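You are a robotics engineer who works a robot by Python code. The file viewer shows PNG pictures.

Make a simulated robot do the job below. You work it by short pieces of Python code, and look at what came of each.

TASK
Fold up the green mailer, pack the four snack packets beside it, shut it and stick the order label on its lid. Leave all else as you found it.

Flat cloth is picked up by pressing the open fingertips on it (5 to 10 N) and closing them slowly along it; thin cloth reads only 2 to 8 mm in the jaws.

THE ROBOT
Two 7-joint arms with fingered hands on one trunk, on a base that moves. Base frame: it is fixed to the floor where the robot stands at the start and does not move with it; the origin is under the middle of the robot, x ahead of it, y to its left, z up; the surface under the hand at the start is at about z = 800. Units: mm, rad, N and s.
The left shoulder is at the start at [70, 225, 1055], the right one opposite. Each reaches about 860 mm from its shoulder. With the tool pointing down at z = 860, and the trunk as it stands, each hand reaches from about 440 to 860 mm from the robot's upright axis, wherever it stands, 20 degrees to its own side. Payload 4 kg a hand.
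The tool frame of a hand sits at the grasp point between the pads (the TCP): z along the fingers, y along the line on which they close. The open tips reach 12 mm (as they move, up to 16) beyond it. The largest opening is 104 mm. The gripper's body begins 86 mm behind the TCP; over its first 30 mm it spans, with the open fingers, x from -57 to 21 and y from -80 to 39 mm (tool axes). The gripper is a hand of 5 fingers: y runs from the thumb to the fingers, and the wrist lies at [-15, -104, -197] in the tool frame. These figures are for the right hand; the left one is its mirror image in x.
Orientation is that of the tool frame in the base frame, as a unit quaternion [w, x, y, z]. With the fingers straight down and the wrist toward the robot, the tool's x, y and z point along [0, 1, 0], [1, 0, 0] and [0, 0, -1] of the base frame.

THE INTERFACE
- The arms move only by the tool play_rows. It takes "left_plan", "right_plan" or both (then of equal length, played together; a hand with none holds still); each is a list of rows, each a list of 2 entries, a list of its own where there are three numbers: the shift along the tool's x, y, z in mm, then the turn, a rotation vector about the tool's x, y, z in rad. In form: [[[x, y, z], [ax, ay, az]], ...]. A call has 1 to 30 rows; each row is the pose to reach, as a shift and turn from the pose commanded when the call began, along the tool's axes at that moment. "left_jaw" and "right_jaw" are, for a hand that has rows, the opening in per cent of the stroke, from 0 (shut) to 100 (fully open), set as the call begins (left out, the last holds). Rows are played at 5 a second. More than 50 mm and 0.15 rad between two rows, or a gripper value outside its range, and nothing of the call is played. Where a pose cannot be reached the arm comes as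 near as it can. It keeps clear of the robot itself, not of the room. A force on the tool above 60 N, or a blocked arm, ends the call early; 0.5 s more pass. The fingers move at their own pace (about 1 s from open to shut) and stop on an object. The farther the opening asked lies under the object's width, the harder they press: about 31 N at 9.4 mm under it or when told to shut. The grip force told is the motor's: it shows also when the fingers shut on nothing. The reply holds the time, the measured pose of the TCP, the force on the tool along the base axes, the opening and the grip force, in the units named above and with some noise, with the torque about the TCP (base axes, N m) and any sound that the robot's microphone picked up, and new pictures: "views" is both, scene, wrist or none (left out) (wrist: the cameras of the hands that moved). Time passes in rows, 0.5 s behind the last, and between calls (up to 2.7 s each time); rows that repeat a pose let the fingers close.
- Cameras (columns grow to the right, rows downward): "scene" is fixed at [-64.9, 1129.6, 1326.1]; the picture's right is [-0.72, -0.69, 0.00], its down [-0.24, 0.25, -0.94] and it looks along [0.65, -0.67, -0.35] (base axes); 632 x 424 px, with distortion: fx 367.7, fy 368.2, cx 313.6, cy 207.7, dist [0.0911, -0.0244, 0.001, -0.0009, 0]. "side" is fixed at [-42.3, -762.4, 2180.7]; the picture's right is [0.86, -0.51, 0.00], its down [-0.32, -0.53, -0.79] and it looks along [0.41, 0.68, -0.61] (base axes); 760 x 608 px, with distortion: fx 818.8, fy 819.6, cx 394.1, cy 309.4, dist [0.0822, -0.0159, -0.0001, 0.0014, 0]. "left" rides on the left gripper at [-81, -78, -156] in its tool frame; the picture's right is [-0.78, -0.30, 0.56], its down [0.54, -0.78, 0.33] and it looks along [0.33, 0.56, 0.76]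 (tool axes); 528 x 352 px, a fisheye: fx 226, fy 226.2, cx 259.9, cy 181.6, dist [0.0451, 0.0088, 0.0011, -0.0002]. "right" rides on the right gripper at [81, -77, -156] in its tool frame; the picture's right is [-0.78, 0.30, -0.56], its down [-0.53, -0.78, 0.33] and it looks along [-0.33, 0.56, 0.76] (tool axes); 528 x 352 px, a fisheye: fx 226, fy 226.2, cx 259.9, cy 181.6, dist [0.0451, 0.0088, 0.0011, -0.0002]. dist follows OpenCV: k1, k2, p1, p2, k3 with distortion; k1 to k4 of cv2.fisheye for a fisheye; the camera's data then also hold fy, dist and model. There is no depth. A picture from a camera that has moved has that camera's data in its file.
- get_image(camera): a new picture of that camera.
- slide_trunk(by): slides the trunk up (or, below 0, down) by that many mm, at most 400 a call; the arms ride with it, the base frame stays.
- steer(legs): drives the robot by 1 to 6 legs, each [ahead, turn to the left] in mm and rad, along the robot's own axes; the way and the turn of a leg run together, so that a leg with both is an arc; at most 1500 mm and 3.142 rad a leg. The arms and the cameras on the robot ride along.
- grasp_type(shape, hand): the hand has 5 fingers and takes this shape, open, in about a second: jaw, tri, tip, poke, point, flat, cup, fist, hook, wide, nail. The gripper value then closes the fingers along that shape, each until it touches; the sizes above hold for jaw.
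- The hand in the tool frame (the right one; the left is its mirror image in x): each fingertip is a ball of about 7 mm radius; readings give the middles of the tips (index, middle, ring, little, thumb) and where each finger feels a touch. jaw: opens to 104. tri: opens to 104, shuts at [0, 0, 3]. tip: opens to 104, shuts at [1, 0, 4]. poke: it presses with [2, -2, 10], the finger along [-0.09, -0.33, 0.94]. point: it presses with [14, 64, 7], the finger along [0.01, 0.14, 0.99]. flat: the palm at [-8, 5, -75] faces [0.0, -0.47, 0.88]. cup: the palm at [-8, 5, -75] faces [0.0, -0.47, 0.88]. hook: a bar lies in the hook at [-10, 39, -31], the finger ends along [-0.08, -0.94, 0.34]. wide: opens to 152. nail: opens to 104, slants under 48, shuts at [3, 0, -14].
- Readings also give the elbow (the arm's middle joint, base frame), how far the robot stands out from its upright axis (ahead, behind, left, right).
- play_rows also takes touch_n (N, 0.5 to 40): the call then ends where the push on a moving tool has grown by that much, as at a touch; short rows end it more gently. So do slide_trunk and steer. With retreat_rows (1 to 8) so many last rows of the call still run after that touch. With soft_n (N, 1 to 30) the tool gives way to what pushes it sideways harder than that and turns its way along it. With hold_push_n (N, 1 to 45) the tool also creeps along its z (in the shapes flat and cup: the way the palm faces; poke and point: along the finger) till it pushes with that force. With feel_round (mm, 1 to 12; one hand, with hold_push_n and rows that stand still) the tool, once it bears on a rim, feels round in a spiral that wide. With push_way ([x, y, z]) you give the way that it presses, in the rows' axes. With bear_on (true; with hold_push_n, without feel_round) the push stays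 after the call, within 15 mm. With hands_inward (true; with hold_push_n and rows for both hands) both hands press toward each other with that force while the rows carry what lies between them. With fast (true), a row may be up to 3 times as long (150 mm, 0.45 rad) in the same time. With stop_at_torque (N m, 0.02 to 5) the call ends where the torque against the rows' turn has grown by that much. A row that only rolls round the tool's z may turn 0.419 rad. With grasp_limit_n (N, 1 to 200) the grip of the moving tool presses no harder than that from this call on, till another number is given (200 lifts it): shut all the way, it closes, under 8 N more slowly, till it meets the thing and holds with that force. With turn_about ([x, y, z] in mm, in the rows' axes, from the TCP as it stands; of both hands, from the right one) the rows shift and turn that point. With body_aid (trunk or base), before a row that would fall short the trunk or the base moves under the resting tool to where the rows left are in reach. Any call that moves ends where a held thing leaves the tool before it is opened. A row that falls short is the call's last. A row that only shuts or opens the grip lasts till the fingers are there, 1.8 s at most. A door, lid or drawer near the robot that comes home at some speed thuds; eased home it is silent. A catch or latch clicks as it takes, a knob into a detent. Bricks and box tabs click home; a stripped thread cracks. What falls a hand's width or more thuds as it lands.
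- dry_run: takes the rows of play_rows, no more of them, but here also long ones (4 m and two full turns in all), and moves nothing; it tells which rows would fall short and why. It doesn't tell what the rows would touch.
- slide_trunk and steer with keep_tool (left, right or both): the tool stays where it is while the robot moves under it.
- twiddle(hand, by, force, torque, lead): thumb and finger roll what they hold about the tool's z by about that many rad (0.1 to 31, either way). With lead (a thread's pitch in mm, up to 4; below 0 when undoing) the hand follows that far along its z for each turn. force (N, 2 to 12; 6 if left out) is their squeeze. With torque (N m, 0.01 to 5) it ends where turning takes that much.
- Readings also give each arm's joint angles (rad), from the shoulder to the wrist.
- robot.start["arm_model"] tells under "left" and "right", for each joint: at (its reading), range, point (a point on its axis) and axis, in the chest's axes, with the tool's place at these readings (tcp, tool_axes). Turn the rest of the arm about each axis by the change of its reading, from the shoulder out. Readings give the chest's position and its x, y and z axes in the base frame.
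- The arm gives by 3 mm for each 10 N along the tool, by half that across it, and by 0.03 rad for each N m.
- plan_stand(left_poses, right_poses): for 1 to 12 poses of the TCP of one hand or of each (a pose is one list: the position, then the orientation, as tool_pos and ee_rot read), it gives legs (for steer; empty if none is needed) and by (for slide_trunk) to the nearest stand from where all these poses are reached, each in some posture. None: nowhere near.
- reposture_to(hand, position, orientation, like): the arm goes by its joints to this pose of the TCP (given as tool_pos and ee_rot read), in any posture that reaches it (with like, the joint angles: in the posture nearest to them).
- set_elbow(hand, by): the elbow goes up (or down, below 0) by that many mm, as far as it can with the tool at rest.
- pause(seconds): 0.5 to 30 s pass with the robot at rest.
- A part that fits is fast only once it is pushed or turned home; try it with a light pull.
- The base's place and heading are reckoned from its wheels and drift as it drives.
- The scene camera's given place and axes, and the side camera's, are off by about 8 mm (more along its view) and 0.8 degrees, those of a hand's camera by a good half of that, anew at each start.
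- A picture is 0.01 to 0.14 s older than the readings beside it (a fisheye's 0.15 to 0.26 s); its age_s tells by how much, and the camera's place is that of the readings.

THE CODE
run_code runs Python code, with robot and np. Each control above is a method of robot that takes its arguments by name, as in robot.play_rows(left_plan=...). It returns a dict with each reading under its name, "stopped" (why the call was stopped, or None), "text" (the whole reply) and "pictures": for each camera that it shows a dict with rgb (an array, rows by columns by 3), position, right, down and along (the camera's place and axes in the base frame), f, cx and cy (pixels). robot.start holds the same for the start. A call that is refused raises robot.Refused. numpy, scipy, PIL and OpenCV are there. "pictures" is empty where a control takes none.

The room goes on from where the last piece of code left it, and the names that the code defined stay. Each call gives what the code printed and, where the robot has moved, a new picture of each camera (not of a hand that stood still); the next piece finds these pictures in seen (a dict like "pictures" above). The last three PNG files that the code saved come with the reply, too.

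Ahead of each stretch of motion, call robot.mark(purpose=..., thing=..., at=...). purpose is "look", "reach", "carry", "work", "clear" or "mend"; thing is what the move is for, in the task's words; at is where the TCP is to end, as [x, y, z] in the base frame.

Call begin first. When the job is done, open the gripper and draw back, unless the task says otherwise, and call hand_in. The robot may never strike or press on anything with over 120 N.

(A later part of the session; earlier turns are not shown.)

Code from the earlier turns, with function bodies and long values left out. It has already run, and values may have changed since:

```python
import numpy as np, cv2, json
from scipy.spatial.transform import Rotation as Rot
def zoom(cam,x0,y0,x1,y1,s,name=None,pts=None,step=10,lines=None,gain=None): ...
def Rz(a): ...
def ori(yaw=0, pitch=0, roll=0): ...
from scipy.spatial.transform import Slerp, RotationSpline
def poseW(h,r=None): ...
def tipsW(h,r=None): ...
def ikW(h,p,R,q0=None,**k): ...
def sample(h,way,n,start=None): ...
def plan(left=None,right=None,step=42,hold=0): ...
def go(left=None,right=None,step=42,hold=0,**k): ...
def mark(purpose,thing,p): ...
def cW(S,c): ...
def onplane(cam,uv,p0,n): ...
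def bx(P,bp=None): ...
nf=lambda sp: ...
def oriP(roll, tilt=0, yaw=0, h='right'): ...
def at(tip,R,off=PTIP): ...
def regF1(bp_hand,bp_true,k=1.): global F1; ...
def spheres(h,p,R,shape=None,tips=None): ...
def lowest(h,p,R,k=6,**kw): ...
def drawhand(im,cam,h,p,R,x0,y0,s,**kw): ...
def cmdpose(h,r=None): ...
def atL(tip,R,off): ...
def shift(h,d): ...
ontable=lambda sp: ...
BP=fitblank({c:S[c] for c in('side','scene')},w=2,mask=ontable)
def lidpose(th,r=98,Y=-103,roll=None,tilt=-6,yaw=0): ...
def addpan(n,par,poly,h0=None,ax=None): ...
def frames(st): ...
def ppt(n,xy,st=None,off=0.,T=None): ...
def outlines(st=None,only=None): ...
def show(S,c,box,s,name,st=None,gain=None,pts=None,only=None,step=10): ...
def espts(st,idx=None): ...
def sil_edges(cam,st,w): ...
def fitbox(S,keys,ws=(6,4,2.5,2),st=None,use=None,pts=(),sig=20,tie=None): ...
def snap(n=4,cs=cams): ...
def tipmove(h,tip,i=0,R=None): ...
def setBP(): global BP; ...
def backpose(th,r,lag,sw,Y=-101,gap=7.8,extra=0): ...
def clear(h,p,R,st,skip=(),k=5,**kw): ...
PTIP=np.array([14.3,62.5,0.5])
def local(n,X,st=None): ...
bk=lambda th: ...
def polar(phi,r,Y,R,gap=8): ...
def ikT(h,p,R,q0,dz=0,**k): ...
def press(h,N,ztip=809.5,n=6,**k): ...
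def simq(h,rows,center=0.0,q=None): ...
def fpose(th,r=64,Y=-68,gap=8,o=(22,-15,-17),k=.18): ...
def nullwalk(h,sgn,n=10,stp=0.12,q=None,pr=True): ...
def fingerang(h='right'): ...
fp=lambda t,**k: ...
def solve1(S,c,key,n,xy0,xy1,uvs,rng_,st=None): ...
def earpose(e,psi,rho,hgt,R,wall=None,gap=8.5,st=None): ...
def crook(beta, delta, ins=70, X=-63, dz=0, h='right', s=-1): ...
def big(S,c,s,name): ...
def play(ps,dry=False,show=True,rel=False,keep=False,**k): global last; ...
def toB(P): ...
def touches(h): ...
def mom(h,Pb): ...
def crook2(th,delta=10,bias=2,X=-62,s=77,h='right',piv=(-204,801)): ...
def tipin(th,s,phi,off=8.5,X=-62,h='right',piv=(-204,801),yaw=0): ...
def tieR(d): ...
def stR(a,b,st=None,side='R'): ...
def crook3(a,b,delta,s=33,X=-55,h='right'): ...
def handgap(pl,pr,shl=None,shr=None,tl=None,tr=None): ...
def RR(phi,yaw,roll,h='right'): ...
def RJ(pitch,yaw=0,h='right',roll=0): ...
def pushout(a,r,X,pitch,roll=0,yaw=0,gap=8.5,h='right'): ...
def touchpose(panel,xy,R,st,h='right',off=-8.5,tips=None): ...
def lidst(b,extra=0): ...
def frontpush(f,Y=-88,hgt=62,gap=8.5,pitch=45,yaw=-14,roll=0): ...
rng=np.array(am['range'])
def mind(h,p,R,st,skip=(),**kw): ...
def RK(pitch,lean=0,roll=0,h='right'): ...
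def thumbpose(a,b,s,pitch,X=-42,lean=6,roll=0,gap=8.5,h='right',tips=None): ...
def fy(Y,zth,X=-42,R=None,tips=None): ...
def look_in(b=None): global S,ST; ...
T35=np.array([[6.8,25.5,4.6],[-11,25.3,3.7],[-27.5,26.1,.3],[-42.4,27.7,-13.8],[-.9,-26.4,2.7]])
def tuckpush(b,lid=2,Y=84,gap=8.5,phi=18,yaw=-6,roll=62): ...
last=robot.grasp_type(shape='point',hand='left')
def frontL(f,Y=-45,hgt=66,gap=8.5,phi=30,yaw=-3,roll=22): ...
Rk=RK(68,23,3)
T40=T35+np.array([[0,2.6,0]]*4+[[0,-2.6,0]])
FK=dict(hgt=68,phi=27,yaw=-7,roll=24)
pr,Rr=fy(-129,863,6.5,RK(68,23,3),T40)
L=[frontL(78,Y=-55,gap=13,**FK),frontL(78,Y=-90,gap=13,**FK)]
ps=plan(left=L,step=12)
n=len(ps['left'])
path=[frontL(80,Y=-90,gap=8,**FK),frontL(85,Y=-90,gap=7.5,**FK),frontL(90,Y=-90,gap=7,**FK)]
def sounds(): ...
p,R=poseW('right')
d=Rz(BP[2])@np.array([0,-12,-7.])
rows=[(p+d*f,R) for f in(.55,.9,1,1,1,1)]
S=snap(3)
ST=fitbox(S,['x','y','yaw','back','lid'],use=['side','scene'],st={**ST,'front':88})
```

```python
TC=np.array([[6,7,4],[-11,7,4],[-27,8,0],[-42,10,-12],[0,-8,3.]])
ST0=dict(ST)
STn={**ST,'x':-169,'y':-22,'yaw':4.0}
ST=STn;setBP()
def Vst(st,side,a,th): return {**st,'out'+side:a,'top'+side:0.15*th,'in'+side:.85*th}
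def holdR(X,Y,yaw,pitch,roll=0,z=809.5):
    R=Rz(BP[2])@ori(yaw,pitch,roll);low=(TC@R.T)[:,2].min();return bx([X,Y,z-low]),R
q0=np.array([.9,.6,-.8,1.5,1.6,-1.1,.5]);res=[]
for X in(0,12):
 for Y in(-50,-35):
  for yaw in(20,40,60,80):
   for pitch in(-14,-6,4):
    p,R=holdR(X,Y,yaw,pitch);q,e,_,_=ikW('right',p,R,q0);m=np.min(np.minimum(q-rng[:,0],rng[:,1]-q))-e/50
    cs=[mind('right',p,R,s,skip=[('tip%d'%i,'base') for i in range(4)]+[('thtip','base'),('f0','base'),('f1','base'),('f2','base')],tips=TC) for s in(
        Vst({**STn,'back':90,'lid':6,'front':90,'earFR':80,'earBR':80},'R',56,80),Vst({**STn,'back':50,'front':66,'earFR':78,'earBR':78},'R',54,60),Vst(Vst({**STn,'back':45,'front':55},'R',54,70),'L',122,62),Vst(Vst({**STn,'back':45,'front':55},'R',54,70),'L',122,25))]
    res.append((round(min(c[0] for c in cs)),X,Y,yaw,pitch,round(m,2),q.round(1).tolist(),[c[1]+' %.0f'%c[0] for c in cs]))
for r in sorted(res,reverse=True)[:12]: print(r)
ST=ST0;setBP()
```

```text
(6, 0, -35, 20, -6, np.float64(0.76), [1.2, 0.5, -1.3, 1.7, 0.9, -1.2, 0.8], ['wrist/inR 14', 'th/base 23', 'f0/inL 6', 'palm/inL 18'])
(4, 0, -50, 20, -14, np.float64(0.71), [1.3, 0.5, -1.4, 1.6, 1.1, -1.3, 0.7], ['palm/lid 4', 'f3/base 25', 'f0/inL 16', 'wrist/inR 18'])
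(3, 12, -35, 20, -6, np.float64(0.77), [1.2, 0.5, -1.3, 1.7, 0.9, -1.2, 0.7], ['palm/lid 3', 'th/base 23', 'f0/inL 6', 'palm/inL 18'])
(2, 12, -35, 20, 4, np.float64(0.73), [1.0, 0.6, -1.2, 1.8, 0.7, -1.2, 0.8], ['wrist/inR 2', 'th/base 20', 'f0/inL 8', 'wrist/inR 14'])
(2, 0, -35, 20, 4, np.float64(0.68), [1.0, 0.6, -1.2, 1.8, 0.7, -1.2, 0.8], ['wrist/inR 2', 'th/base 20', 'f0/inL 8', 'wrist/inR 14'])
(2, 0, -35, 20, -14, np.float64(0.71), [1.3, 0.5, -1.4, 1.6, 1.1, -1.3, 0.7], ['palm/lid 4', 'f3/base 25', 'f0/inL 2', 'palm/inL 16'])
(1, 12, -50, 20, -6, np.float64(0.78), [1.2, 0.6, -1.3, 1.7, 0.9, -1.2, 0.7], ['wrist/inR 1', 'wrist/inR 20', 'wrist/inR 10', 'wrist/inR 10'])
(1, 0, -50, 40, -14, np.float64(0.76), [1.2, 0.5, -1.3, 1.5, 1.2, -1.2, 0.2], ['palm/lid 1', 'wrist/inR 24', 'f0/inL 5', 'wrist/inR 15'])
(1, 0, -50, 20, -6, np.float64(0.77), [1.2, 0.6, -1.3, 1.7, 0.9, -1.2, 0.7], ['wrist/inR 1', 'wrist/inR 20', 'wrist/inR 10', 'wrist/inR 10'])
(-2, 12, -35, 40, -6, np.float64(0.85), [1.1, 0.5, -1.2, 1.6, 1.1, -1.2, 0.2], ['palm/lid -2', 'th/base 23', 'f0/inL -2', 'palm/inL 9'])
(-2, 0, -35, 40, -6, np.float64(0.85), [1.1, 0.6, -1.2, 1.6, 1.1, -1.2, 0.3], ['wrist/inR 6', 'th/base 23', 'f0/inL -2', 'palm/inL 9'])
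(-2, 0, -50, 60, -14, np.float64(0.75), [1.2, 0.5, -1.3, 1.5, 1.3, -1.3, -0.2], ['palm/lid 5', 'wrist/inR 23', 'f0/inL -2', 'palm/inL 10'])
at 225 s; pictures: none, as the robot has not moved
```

```python
wait=atL([-292,130,872],RR(42,-8,22,'left'),PTIP)
rows=[frontL(87,Y=-84,gap=9,**FK),frontL(84,Y=-84,gap=9,**FK),frontL(80,Y=-82,gap=10,**FK)]
rows+=sample('left',[frontL(76,Y=-40,gap=20,**FK),wait],7,start=rows[-1])
print([(round(float(np.min(np.minimum(q-rng[:,0],rng[:,1]-q))),2),round(e)) for q,e,_ in simq('left',rows)])
mark('reach','green mailer: left front ear',wait[0])
play({'left':rows},keep=True)
S=snap(3)
st=fitbox(S,['x','y','yaw','back','lid','front'],use=['side','scene','right','left'],st={**ST,'front':84})
show(S,'side',(140,380,330,520),6,'b.png',st=st,gain=.8,only=['front','earFL']);show(S,'right',(200,200,420,352),5,'c.png',st=st,gain=.6,only=['inR','front']);show(S,'left',(0,0,528,352),2.2,'a.png',st=st,gain=.7)
ST=st;setBP()
```

```text
[(0.38, 0), (0.37, 0), (0.35, 0), (0.37, 0), (0.37, 0), (0.31, 0), (0.26, 0), (0.23, 0), (0.21, 0), (0.21, 0)]
t 227.8 stopped: None {'right_touch': [[6.7, 14.7, 4.8], [-8.5, 15.0, 9.5], [-26.8, 10.6, 1.9], None, [1.5, -25.7, 5.2]]}
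  left point p [-331.6  103.4  914.5] ypr [ 47.3 -51.2 -30.8] F [0.2 0.4 0. ] w 0.1 g 0.1 q [ 1.19  1.05 -1.18  2.31  1.43 -1.28  2.4 ]
    tips [[-292.0, 129.3, 869.3], [-300.6, 135.3, 910.6]]
{'x': -156.2, 'y': -13.5, 'yaw': -5.1, 'back': 81.5, 'lid': 3.5, 'front': 81.8} med res 0.26
  edges {'base': 61, 'front': 66, 'back': 10, 'lid': 6, 'tuck': 58, 'flapL': 40, 'earBL': 23, 'inL': 69, 'flapR': 54, 'earBR': 11, 'outR': 21, 'earFL': 9, 'outL': 11, 'earFR': 7, 'topR': 22, 'inR': 24}
at 228 s; pictures: scene, left, side, b.png, c.png, a.png
```

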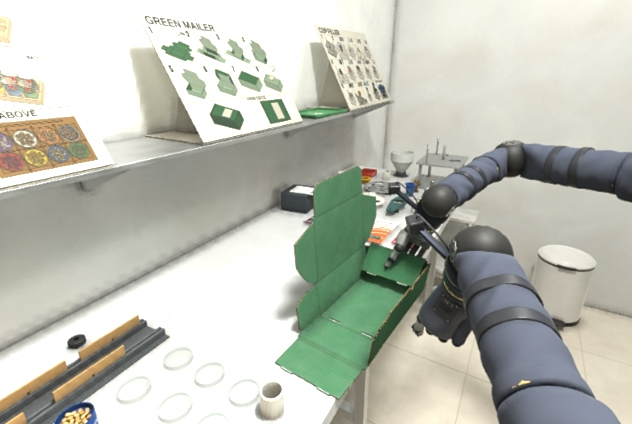

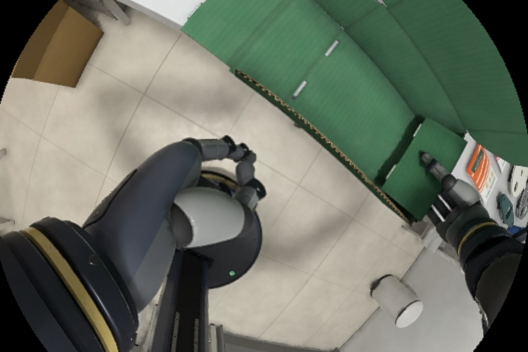

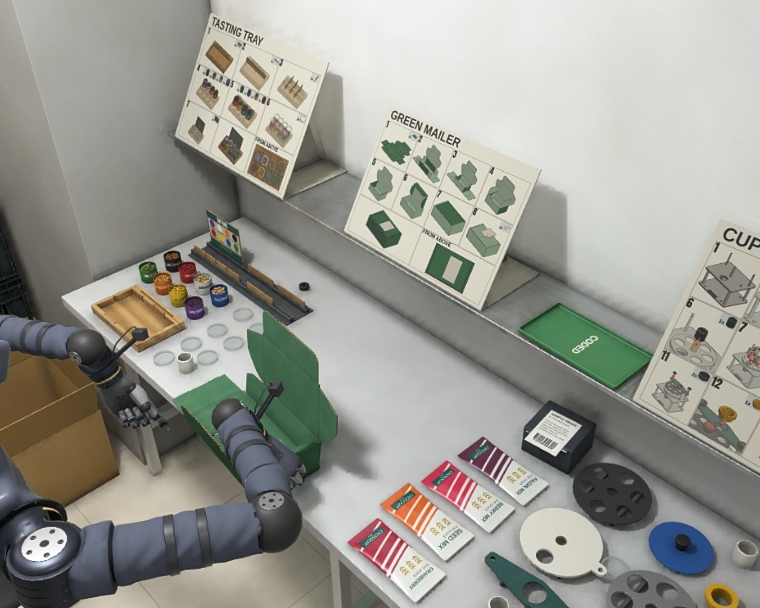

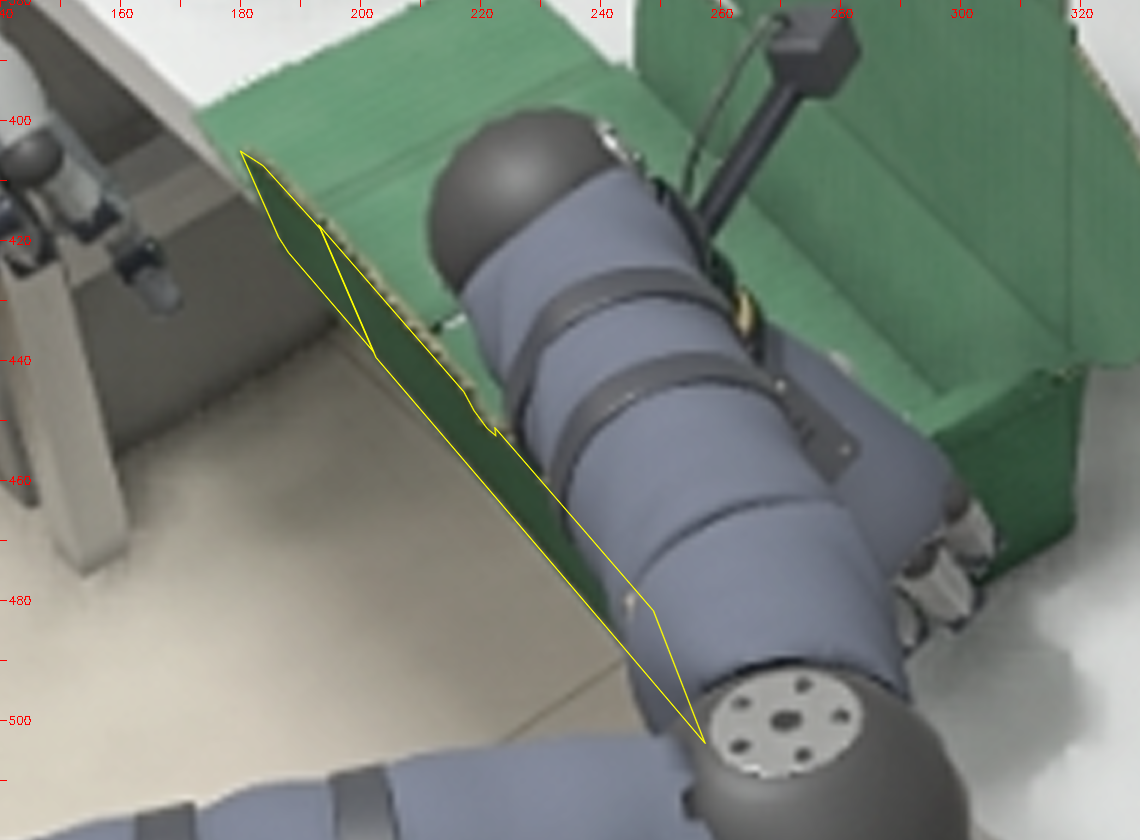

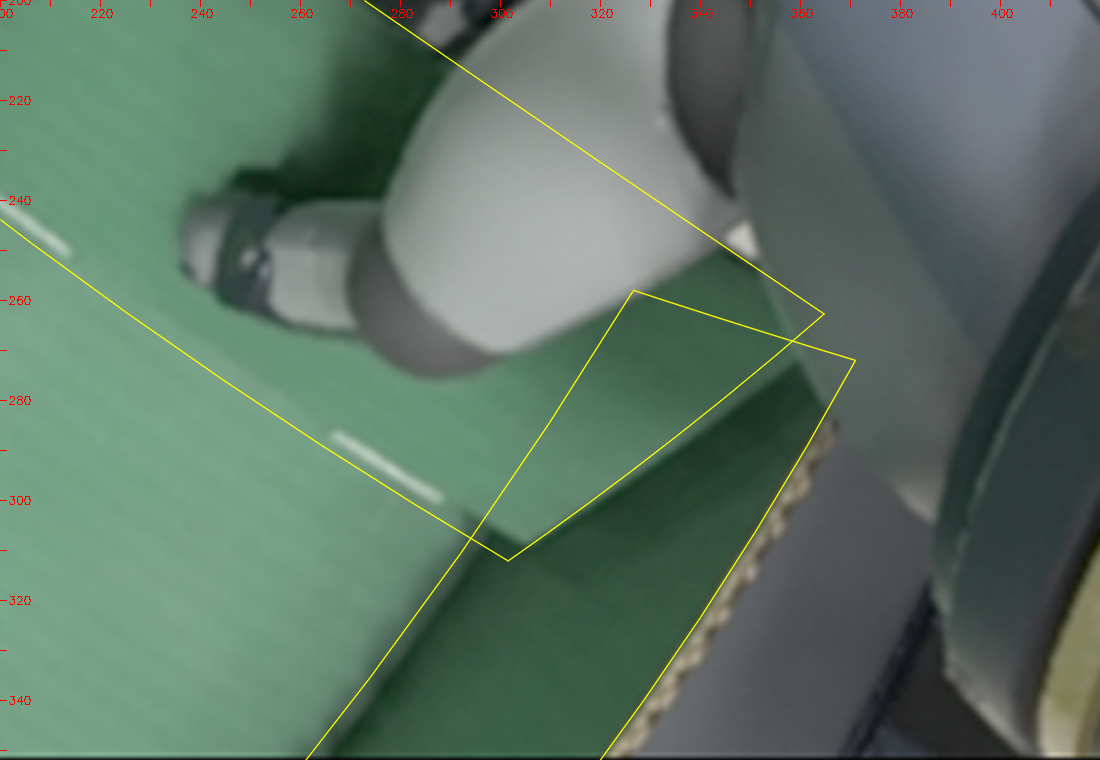

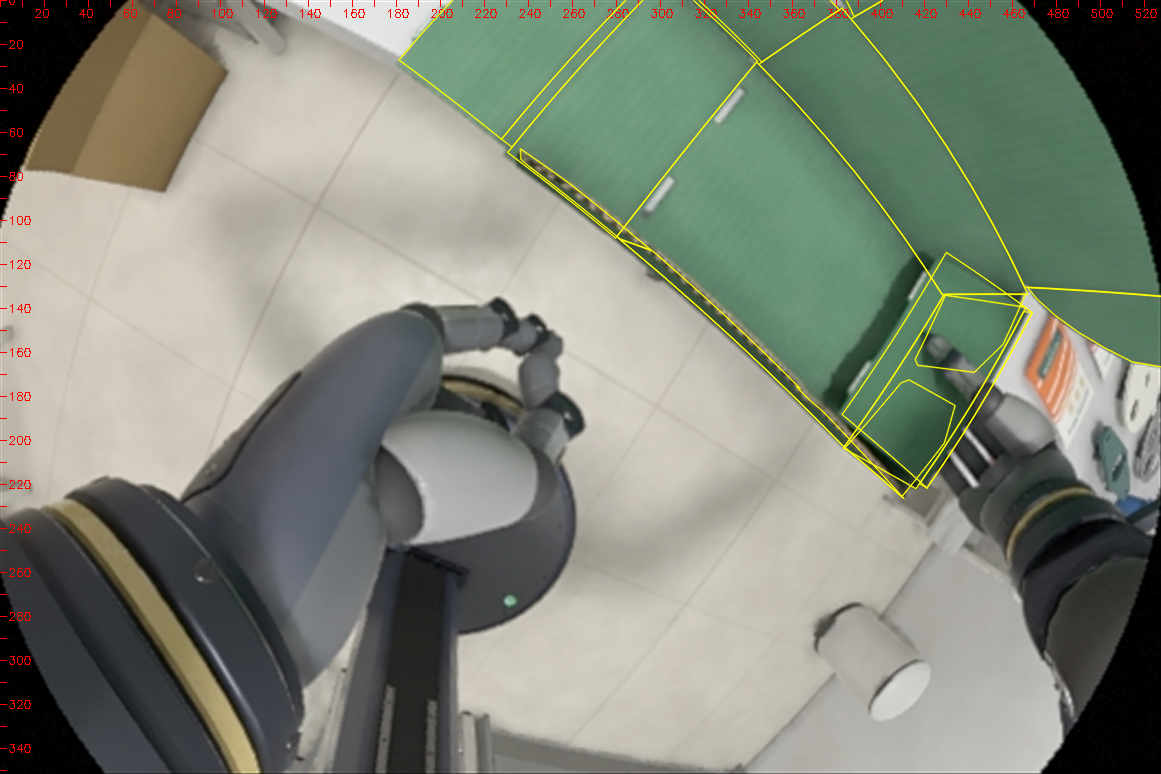

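```python
def carry(pose,a,b):
    p,R=pose;d=Rz(np.radians(b[2]-a[2]))
    return d@(p-[a[0],a[1],0])+[b[0],b[1],0],d@R
p,R=poseW('right');a=(ST['x'],ST['y'],ST['yaw'])
tg=carry((p+[0,0,3],R),a,(-169,-22,4.5))
mark('carry','green mailer',tg[0])
go(right=[(p+[0,0,2.5],R),tg],step=12,hold=1,rel=True,right_jaw=0,grasp_limit_n=12)
S=snap(3)
ST=fitbox(S,['x','y','yaw','back','lid'],use=['side','scene','left'],st={**ST,'x':-168,'y':-21,'yaw':3.5},ws=(9,6,4,2.5,2));setBP()
print(touches('right'));show(S,'side',(140,260,420,570),3.6,'b.png')
T40=T35+np.array([[0,2.6,0]]*4+[[0,-2.6,0]])
Rk=RK(68,23,3);XK=6
up=[fy(-130,880,XK,Rk,T40),fy(-134,905,XK,Rk,T40),fy(-152,935,XK,Rk,T40),fy(-168,965,XK,RK(66,20,10),T40)]
H=holdR(-6,-38,15,-6);Hup=(H[0]+[0,0,25],H[1])
mid=Slerp([0,1],Rot.from_matrix([up[-1][1],H[1]]))
path=up+[(bx([-8,-100,985]),mid(.35).as_matrix()),(bx([-10,-48,945]),mid(.75).as_matrix()),(bx([-8,-38,890]),H[1]),Hup]
ps=plan(right=path,step=46)
for (p,R),(q,e,_) in zip(ps['right'],simq('right',ps['right'])):
    print(toB(p).round(0),q.round(2),round(e,1),clear('right',p,R,Vst(ST,'R',56,72),k=3,tips=T40),handgap(poseW('left'),(p,R),tr=T40))
```

```text
t 229.7 stopped: None {'right_touch': [[7.4, 15.4, 5.9], [-9.4, 14.9, 8.2], [-26.6, 9.6, 2.9], None, [0.6, -26.4, 5.6]]}
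  right jaw p [-150.8 -132.3  851.4] ypr [-71.3 -18.7  24.7] F [-0.2  0.1  0. ] w 30.6 g 12.4 q [ 1.53  0.64 -1.71  1.83  1.   -1.49  2.73]
    tips [[-137.7, -148.0, 843.6], [-155.8, -104.1, 859.5]]
{'x': -168.8, 'y': -23.5, 'yaw': 3.8, 'back': 81.5, 'lid': 3.1} med res 0.28
  edges {'base': 25, 'front': 36, 'back': 9, 'lid': 5, 'tuck': 74, 'flapL': 43, 'earFL': 28, 'earBL': 29, 'outL': 15, 'inL': 77, 'flapR': 52, 'earBR': 11, 'outR': 11, 'earFR': 5, 'topR': 19, 'inR': 21}
{0: [23.1, -120.8, 844.3], 1: [8.4, -121.2, 835.8], 2: [-10.3, -120.2, 835.3], 4: [6.6, -83.4, 855.3]}
[  11. -106.  871.] [ 1.55  0.62 -1.68  1.83  1.03 -1.55  2.78] 0.0 f2/inR -10 f1/inR -10 f0/inR -6 cam/wrist 223
[  11. -114.  908.] [ 1.61  0.64 -1.65  1.85  1.1  -1.59  2.74] 0.0 tip0/inR -8 tip1/inR -6 tip2/inR -6 cam/wrist 230
[  13. -139.  945.] [ 1.68  0.72 -1.61  1.86  1.16 -1.6   2.62] 0.0 thtip/inR 12 tip1/inR 22 tip2/inR 23 cam/wrist 262
[  14. -145.  964.] [ 1.71  0.76 -1.6   1.86  1.18 -1.57  2.44] 0.0 thtip/inR 28 tip1/inR 39 tip0/inR 40 cam/wrist 281
[   9. -137.  973.] [ 1.73  0.76 -1.59  1.87  1.19 -1.55  2.32] 0.0 thtip/inR 37 tip0/inR 39 tip1/inR 40 cam/wrist 281
[   2. -125.  980.] [ 1.75  0.75 -1.59  1.89  1.2  -1.54  2.22] 0.0 tip0/inR 35 tip1/inR 36 tip2/inR 41 cam/cam 273
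[  -5. -111.  984.] [ 1.77  0.73 -1.6   1.91  1.2  -1.53  2.11] 0.0 tip1/inR 32 tip0/inR 35 tip2/inR 36 cam/cam 250
[ -8. -99. 985.] [ 1.78  0.71 -1.6   1.91  1.2  -1.5   2.  ] 0.0 tip1/inR 31 tip2/inR 32 tip0/inR 37 cam/cam 230
[ -9. -87. 982.] [ 1.78  0.69 -1.61  1.9   1.2  -1.47  1.89] 0.0 tip2/inR 28 tip1/inR 31 tip0/inR 40 cam/cam 211
[-10. -75. 975.] [ 1.77  0.67 -1.62  1.9   1.19 -1.43  1.77] 0.0 tip2/inR 24 tip1/inR 32 tip3/inR 33 cam/cam 191
[-10. -63. 965.] [ 1.76  0.65 -1.63  1.88  1.19 -1.39  1.66] 0.0 tip2/inR 24 tip3/inR 25 f2/inR 32 cam/cam 171
[-10. -53. 954.] [ 1.74  0.63 -1.65  1.87  1.18 -1.34  1.54] 0.0 tip3/inR 22 tip2/inR 29 f3/inR 32 cam/cam 155
[-10. -47. 943.] [ 1.73  0.61 -1.66  1.85  1.18 -1.29  1.41] 0.0 tip3/inR 23 f3/inR 29 tip2/inR 35 cam/cam 143
[-10. -43. 932.] [ 1.72  0.6  -1.68  1.83  1.18 -1.25  1.28] 0.0 tip3/inR 28 f3/inR 30 f2/inR 41 cam/cam 137
[ -9. -40. 920.] [ 1.7   0.59 -1.69  1.81  1.19 -1.2   1.14] 0.0 tip3/inR 34 f3/inR 35 f2/lid 46 cam/cam 134
[ -8. -38. 891.] [ 1.66  0.58 -1.73  1.79  1.16 -1.14  1.03] 0.0 f3/lid 39 f2/lid 40 tip3/lid 41 cam/cam 136
[ -7. -38. 857.] [ 1.61  0.57 -1.76  1.78  1.09 -1.09  1.06] 0.0 f3/lid 35 f2/lid 36 f3/back 36 th/cam 141
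[ -6. -38. 839.] [ 1.58  0.56 -1.78  1.76  1.06 -1.07  1.07] 0.0 tip0/base 22 tip1/base 23 tip2/base 27 th/cam 134
at 230 s; pictures: scene, right, side, b.png
```

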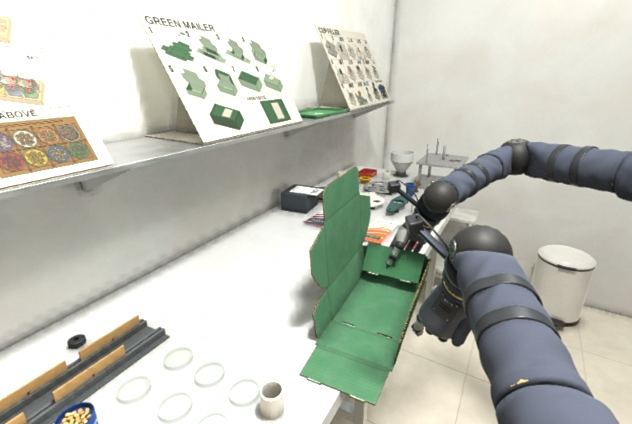

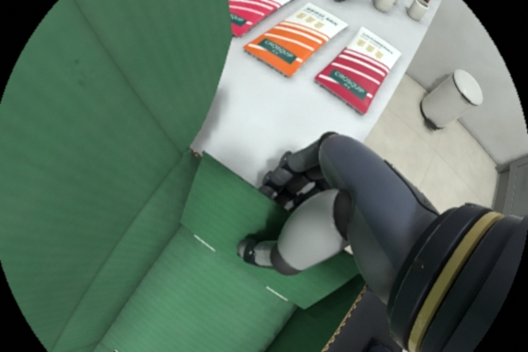

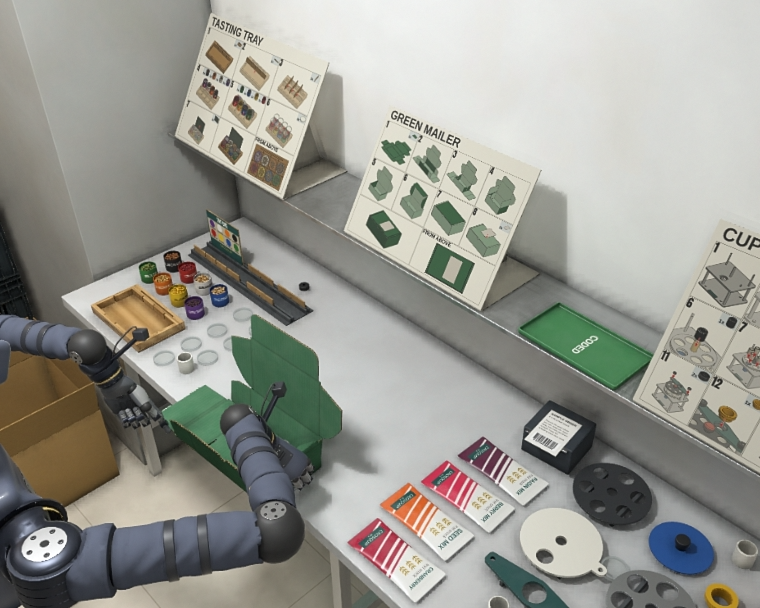

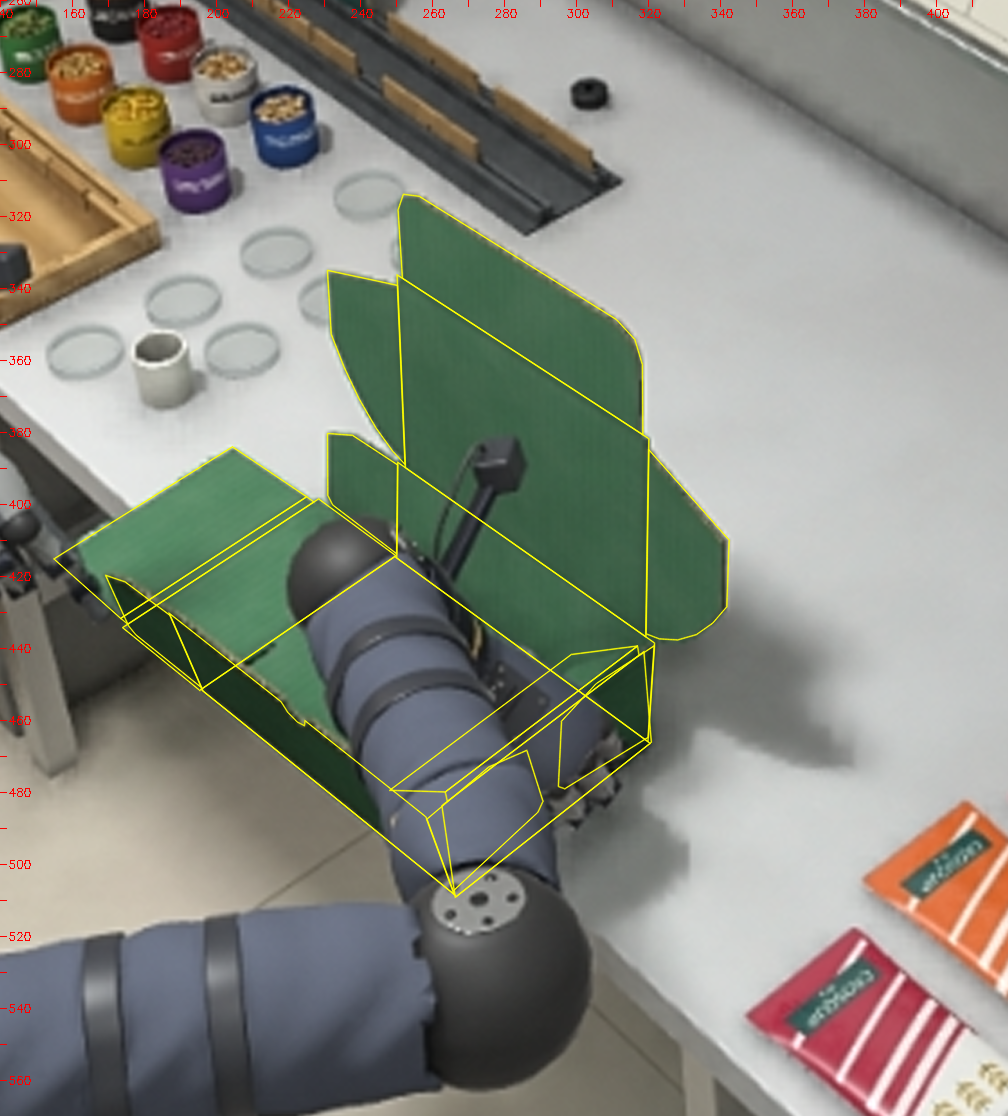

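```python
mark('clear','green mailer: right inner wall',up[-1][0])
go(right=up[:3]+[fy(-166,958,XK,Rk,T40)],step=22,right_jaw=42,grasp_limit_n=200,rel=True)
S=snap(3)
def tieV(d):
    for s in 'RL': d['top'+s]=d['in'+s]*.15/.85
ST=fitbox(S,['x','y','yaw','back','lid','outR','inR'],use=['side','scene','left'],st=Vst(ST,'R',56,72),ws=(9,6,4,2.5,2),tie=tieV);setBP()
show(S,'scene',(300,170,480,340),6,'c.png');show(S,'left',(300,60,500,260),5,'a.png')
H=holdR(-6,-38,15,-6);Hup=(H[0]+[0,0,10],H[1])
mid=Slerp([0,1],Rot.from_matrix([poseW('right')[1],H[1]]))
path=[(bx([-4,-115,975]),mid(.3).as_matrix()),(bx([-10,-48,945]),mid(.75).as_matrix()),(bx([-8,-38,890]),H[1]),Hup]
ps=plan(right=path,step=48)
for (p,R) in ps['right']: print(toB(p).round(0),clear('right',p,R,ST,k=3,tips=TC))
```

```text
t 231.5 stopped: None 
  right jaw p [-147.7 -164.3  949.9] ypr [-74.1 -19.   25.5] F [ 0.6 -0.1  0.3] w 44.2 g 0.0 q [ 1.68  0.72 -1.6   1.86  1.17 -1.62  2.65]
    tips [[-133.5, -187.4, 938.8], [-155.3, -135.6, 957.0]]
{'x': -168.8, 'y': -16.6, 'yaw': 3.6, 'back': 75.0, 'lid': 3.7, 'outR': 56.9, 'inR': 69.1} med res 0.23
  edges {'base': 34, 'front': 49, 'back': 1, 'lid': 7, 'tuck': 67, 'flapL': 43, 'earFL': 21, 'outL': 14, 'inL': 67, 'flapR': 48, 'outR': 13, 'topR': 2, 'inR': 45, 'earBL': 14, 'earFR': 6, 'earBR': 7}
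[   9. -145.  955.] thtip/inR 32 tip1/inR 34 tip2/inR 35
[   5. -138.  963.] thtip/inR 34 tip1/inR 37 tip2/inR 38
[   1. -129.  970.] tip1/inR 37 thtip/inR 38 tip0/inR 39
[  -3. -120.  974.] tip1/inR 36 tip0/inR 39 thtip/inR 40
[  -5. -110.  975.] tip1/inR 34 tip2/inR 37 tip0/inR 38
[ -7. -98. 973.] tip1/inR 31 tip2/inR 31 tip0/inR 38
[ -8. -84. 968.] tip2/inR 26 tip1/inR 30 tip3/inR 37
[ -9. -70. 963.] tip2/inR 24 tip3/inR 30 tip1/inR 33
[-10. -58. 956.] tip3/inR 25 tip2/inR 26 f2/inR 32
[-10. -50. 948.] tip3/inR 23 tip2/inR 29 f3/inR 32
[-10. -45. 939.] tip3/inR 21 f3/inR 29 tip2/inR 30
[ -9. -42. 929.] tip3/inR 20 f3/inR 26 tip2/inR 33
[ -9. -39. 914.] tip3/inR 23 f3/inR 25 f2/inR 38
[ -8. -38. 877.] f3/inR 28 tip3/inR 35 tip3/earBR 36
[ -7. -38. 842.] f3/inR 25 palm/inR 27 tip1/base 28
[ -6. -38. 824.] tip1/base 10 tip0/base 10 thtip/base 13
at 232 s; pictures: scene, right, side, c.png, a.png
```

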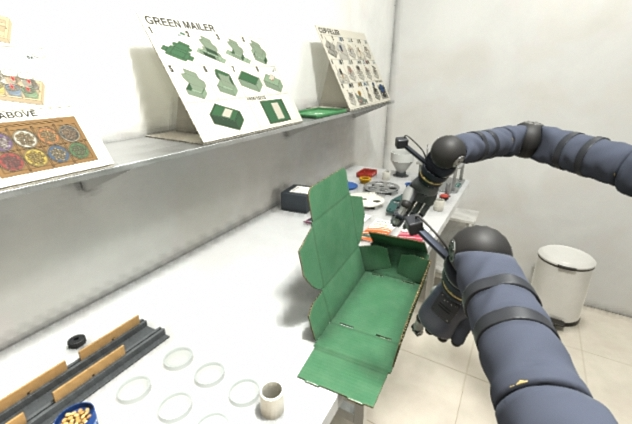

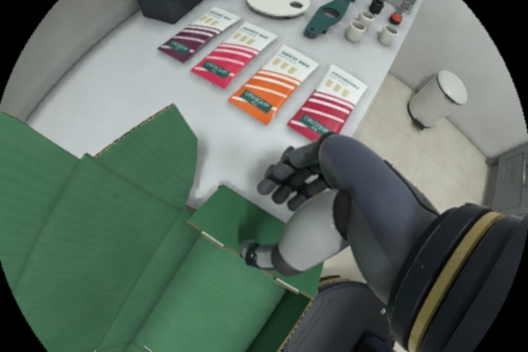

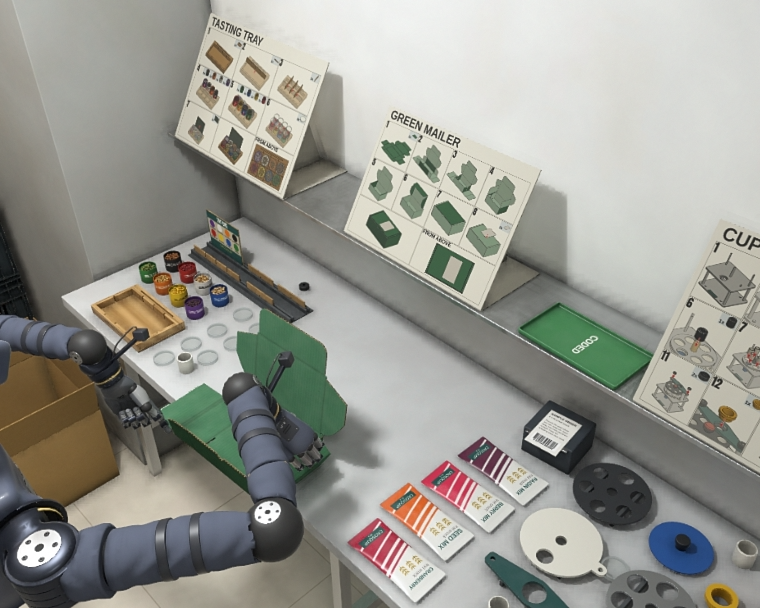

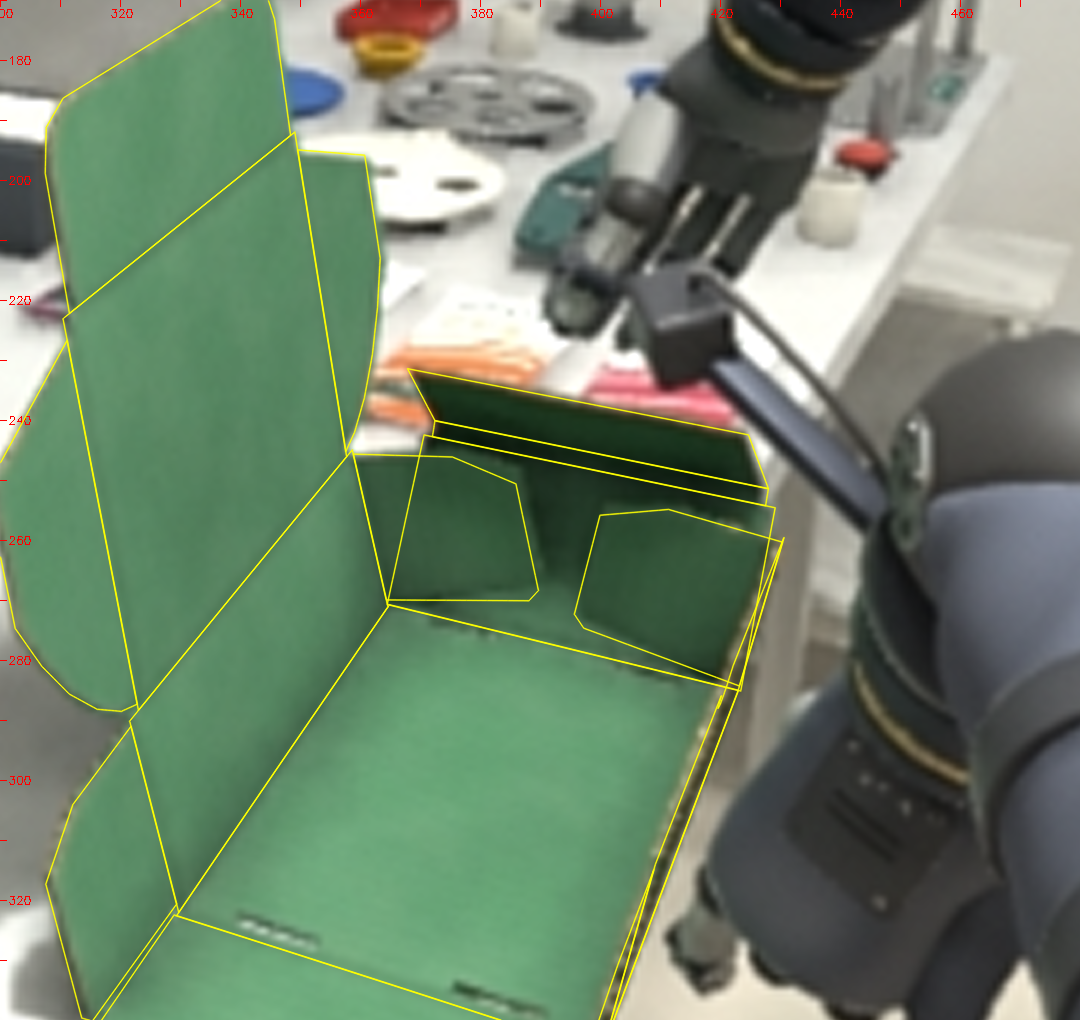

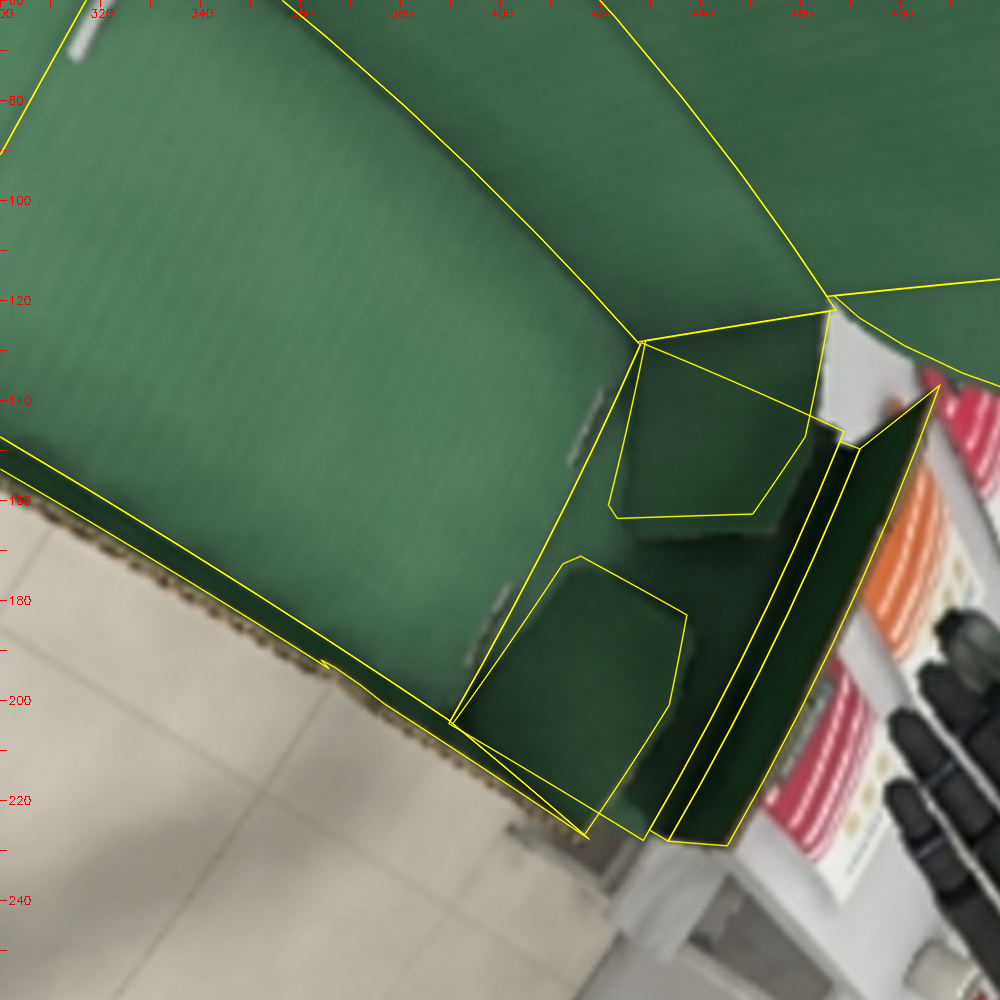

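```python
ST['earFR']=84;ST['earBR']=80;ST['front']=80
mark('reach','green mailer: base',H[0])
play(ps,right_jaw=0,keep=True)
p,R=poseW('right');dz=809.5-tipsW('right')[:,2].min()
mark('work','green mailer: base',H[0])
play({'right':[(p+[0,0,dz*.6],R)]+[(p+[0,0,dz],R)]*5},hold_push_n=22,push_way=[float(v) for v in R.T@[0,0,-1]],bear_on=True,rel=True)
print(touches('right'),last['right_fingertips'])
S=snap(3)
ST=fitbox(S,['x','y','yaw','back','lid','outR','inR','front'],use=['side','scene','left'],tie=tieV);setBP()
show(S,'side',(140,260,420,570),3.6,'b.png')
```

```text
t 235.3 stopped: None 
  right jaw p [-172.1  -56.   822.7] ypr [19.  -5.8 -0.1] F [ 0.5  0.8 -0.3] w 0.0 g 31.3 q [ 1.55  0.55 -1.8   1.75  1.02 -1.04  1.09]
    tips [[-175.7, -50.7, 821.2], [-166.3, -56.3, 822.9]]
t 236.8 stopped: None {'left_mean force': [0.23, 0.31, -0.29], 'right_mean force': [3.01, -3.63, 20.82], 'right_still pressing with': 22}
  right jaw p [-168.5  -57.5  812.5] ypr [18.7 -4.9  0.1] F [ 1.1 -4.8 22.3] w 0.0 g 30.4 q [ 1.52  0.54 -1.8   1.73  0.98 -1.02  1.1 ]
    tips [[-172.3, -52.2, 810.4], [-164.5, -56.3, 812.1]]
{} [[6.2, -1.7, 2.3], [-7.7, 3.1, 2.5], [-28.2, 2.2, 1.1], [-41.9, 5.5, -11.6], [-0.2, 4.2, 0.0]]
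{'x': -168.8, 'y': -16.8, 'yaw': 3.6, 'back': 74.9, 'lid': 3.9, 'outR': 56.1, 'inR': 69.6, 'front': 78.6} med res 0.23
  edges {'base': 35, 'front': 40, 'back': 2, 'lid': 7, 'tuck': 67, 'flapL': 45, 'earFL': 29, 'earBL': 26, 'outL': 13, 'inL': 69, 'flapR': 49, 'earBR': 9, 'outR': 13, 'topR': 5, 'inR': 25, 'earFR': 2}
at 237 s; pictures: scene, right, side, b.png
```

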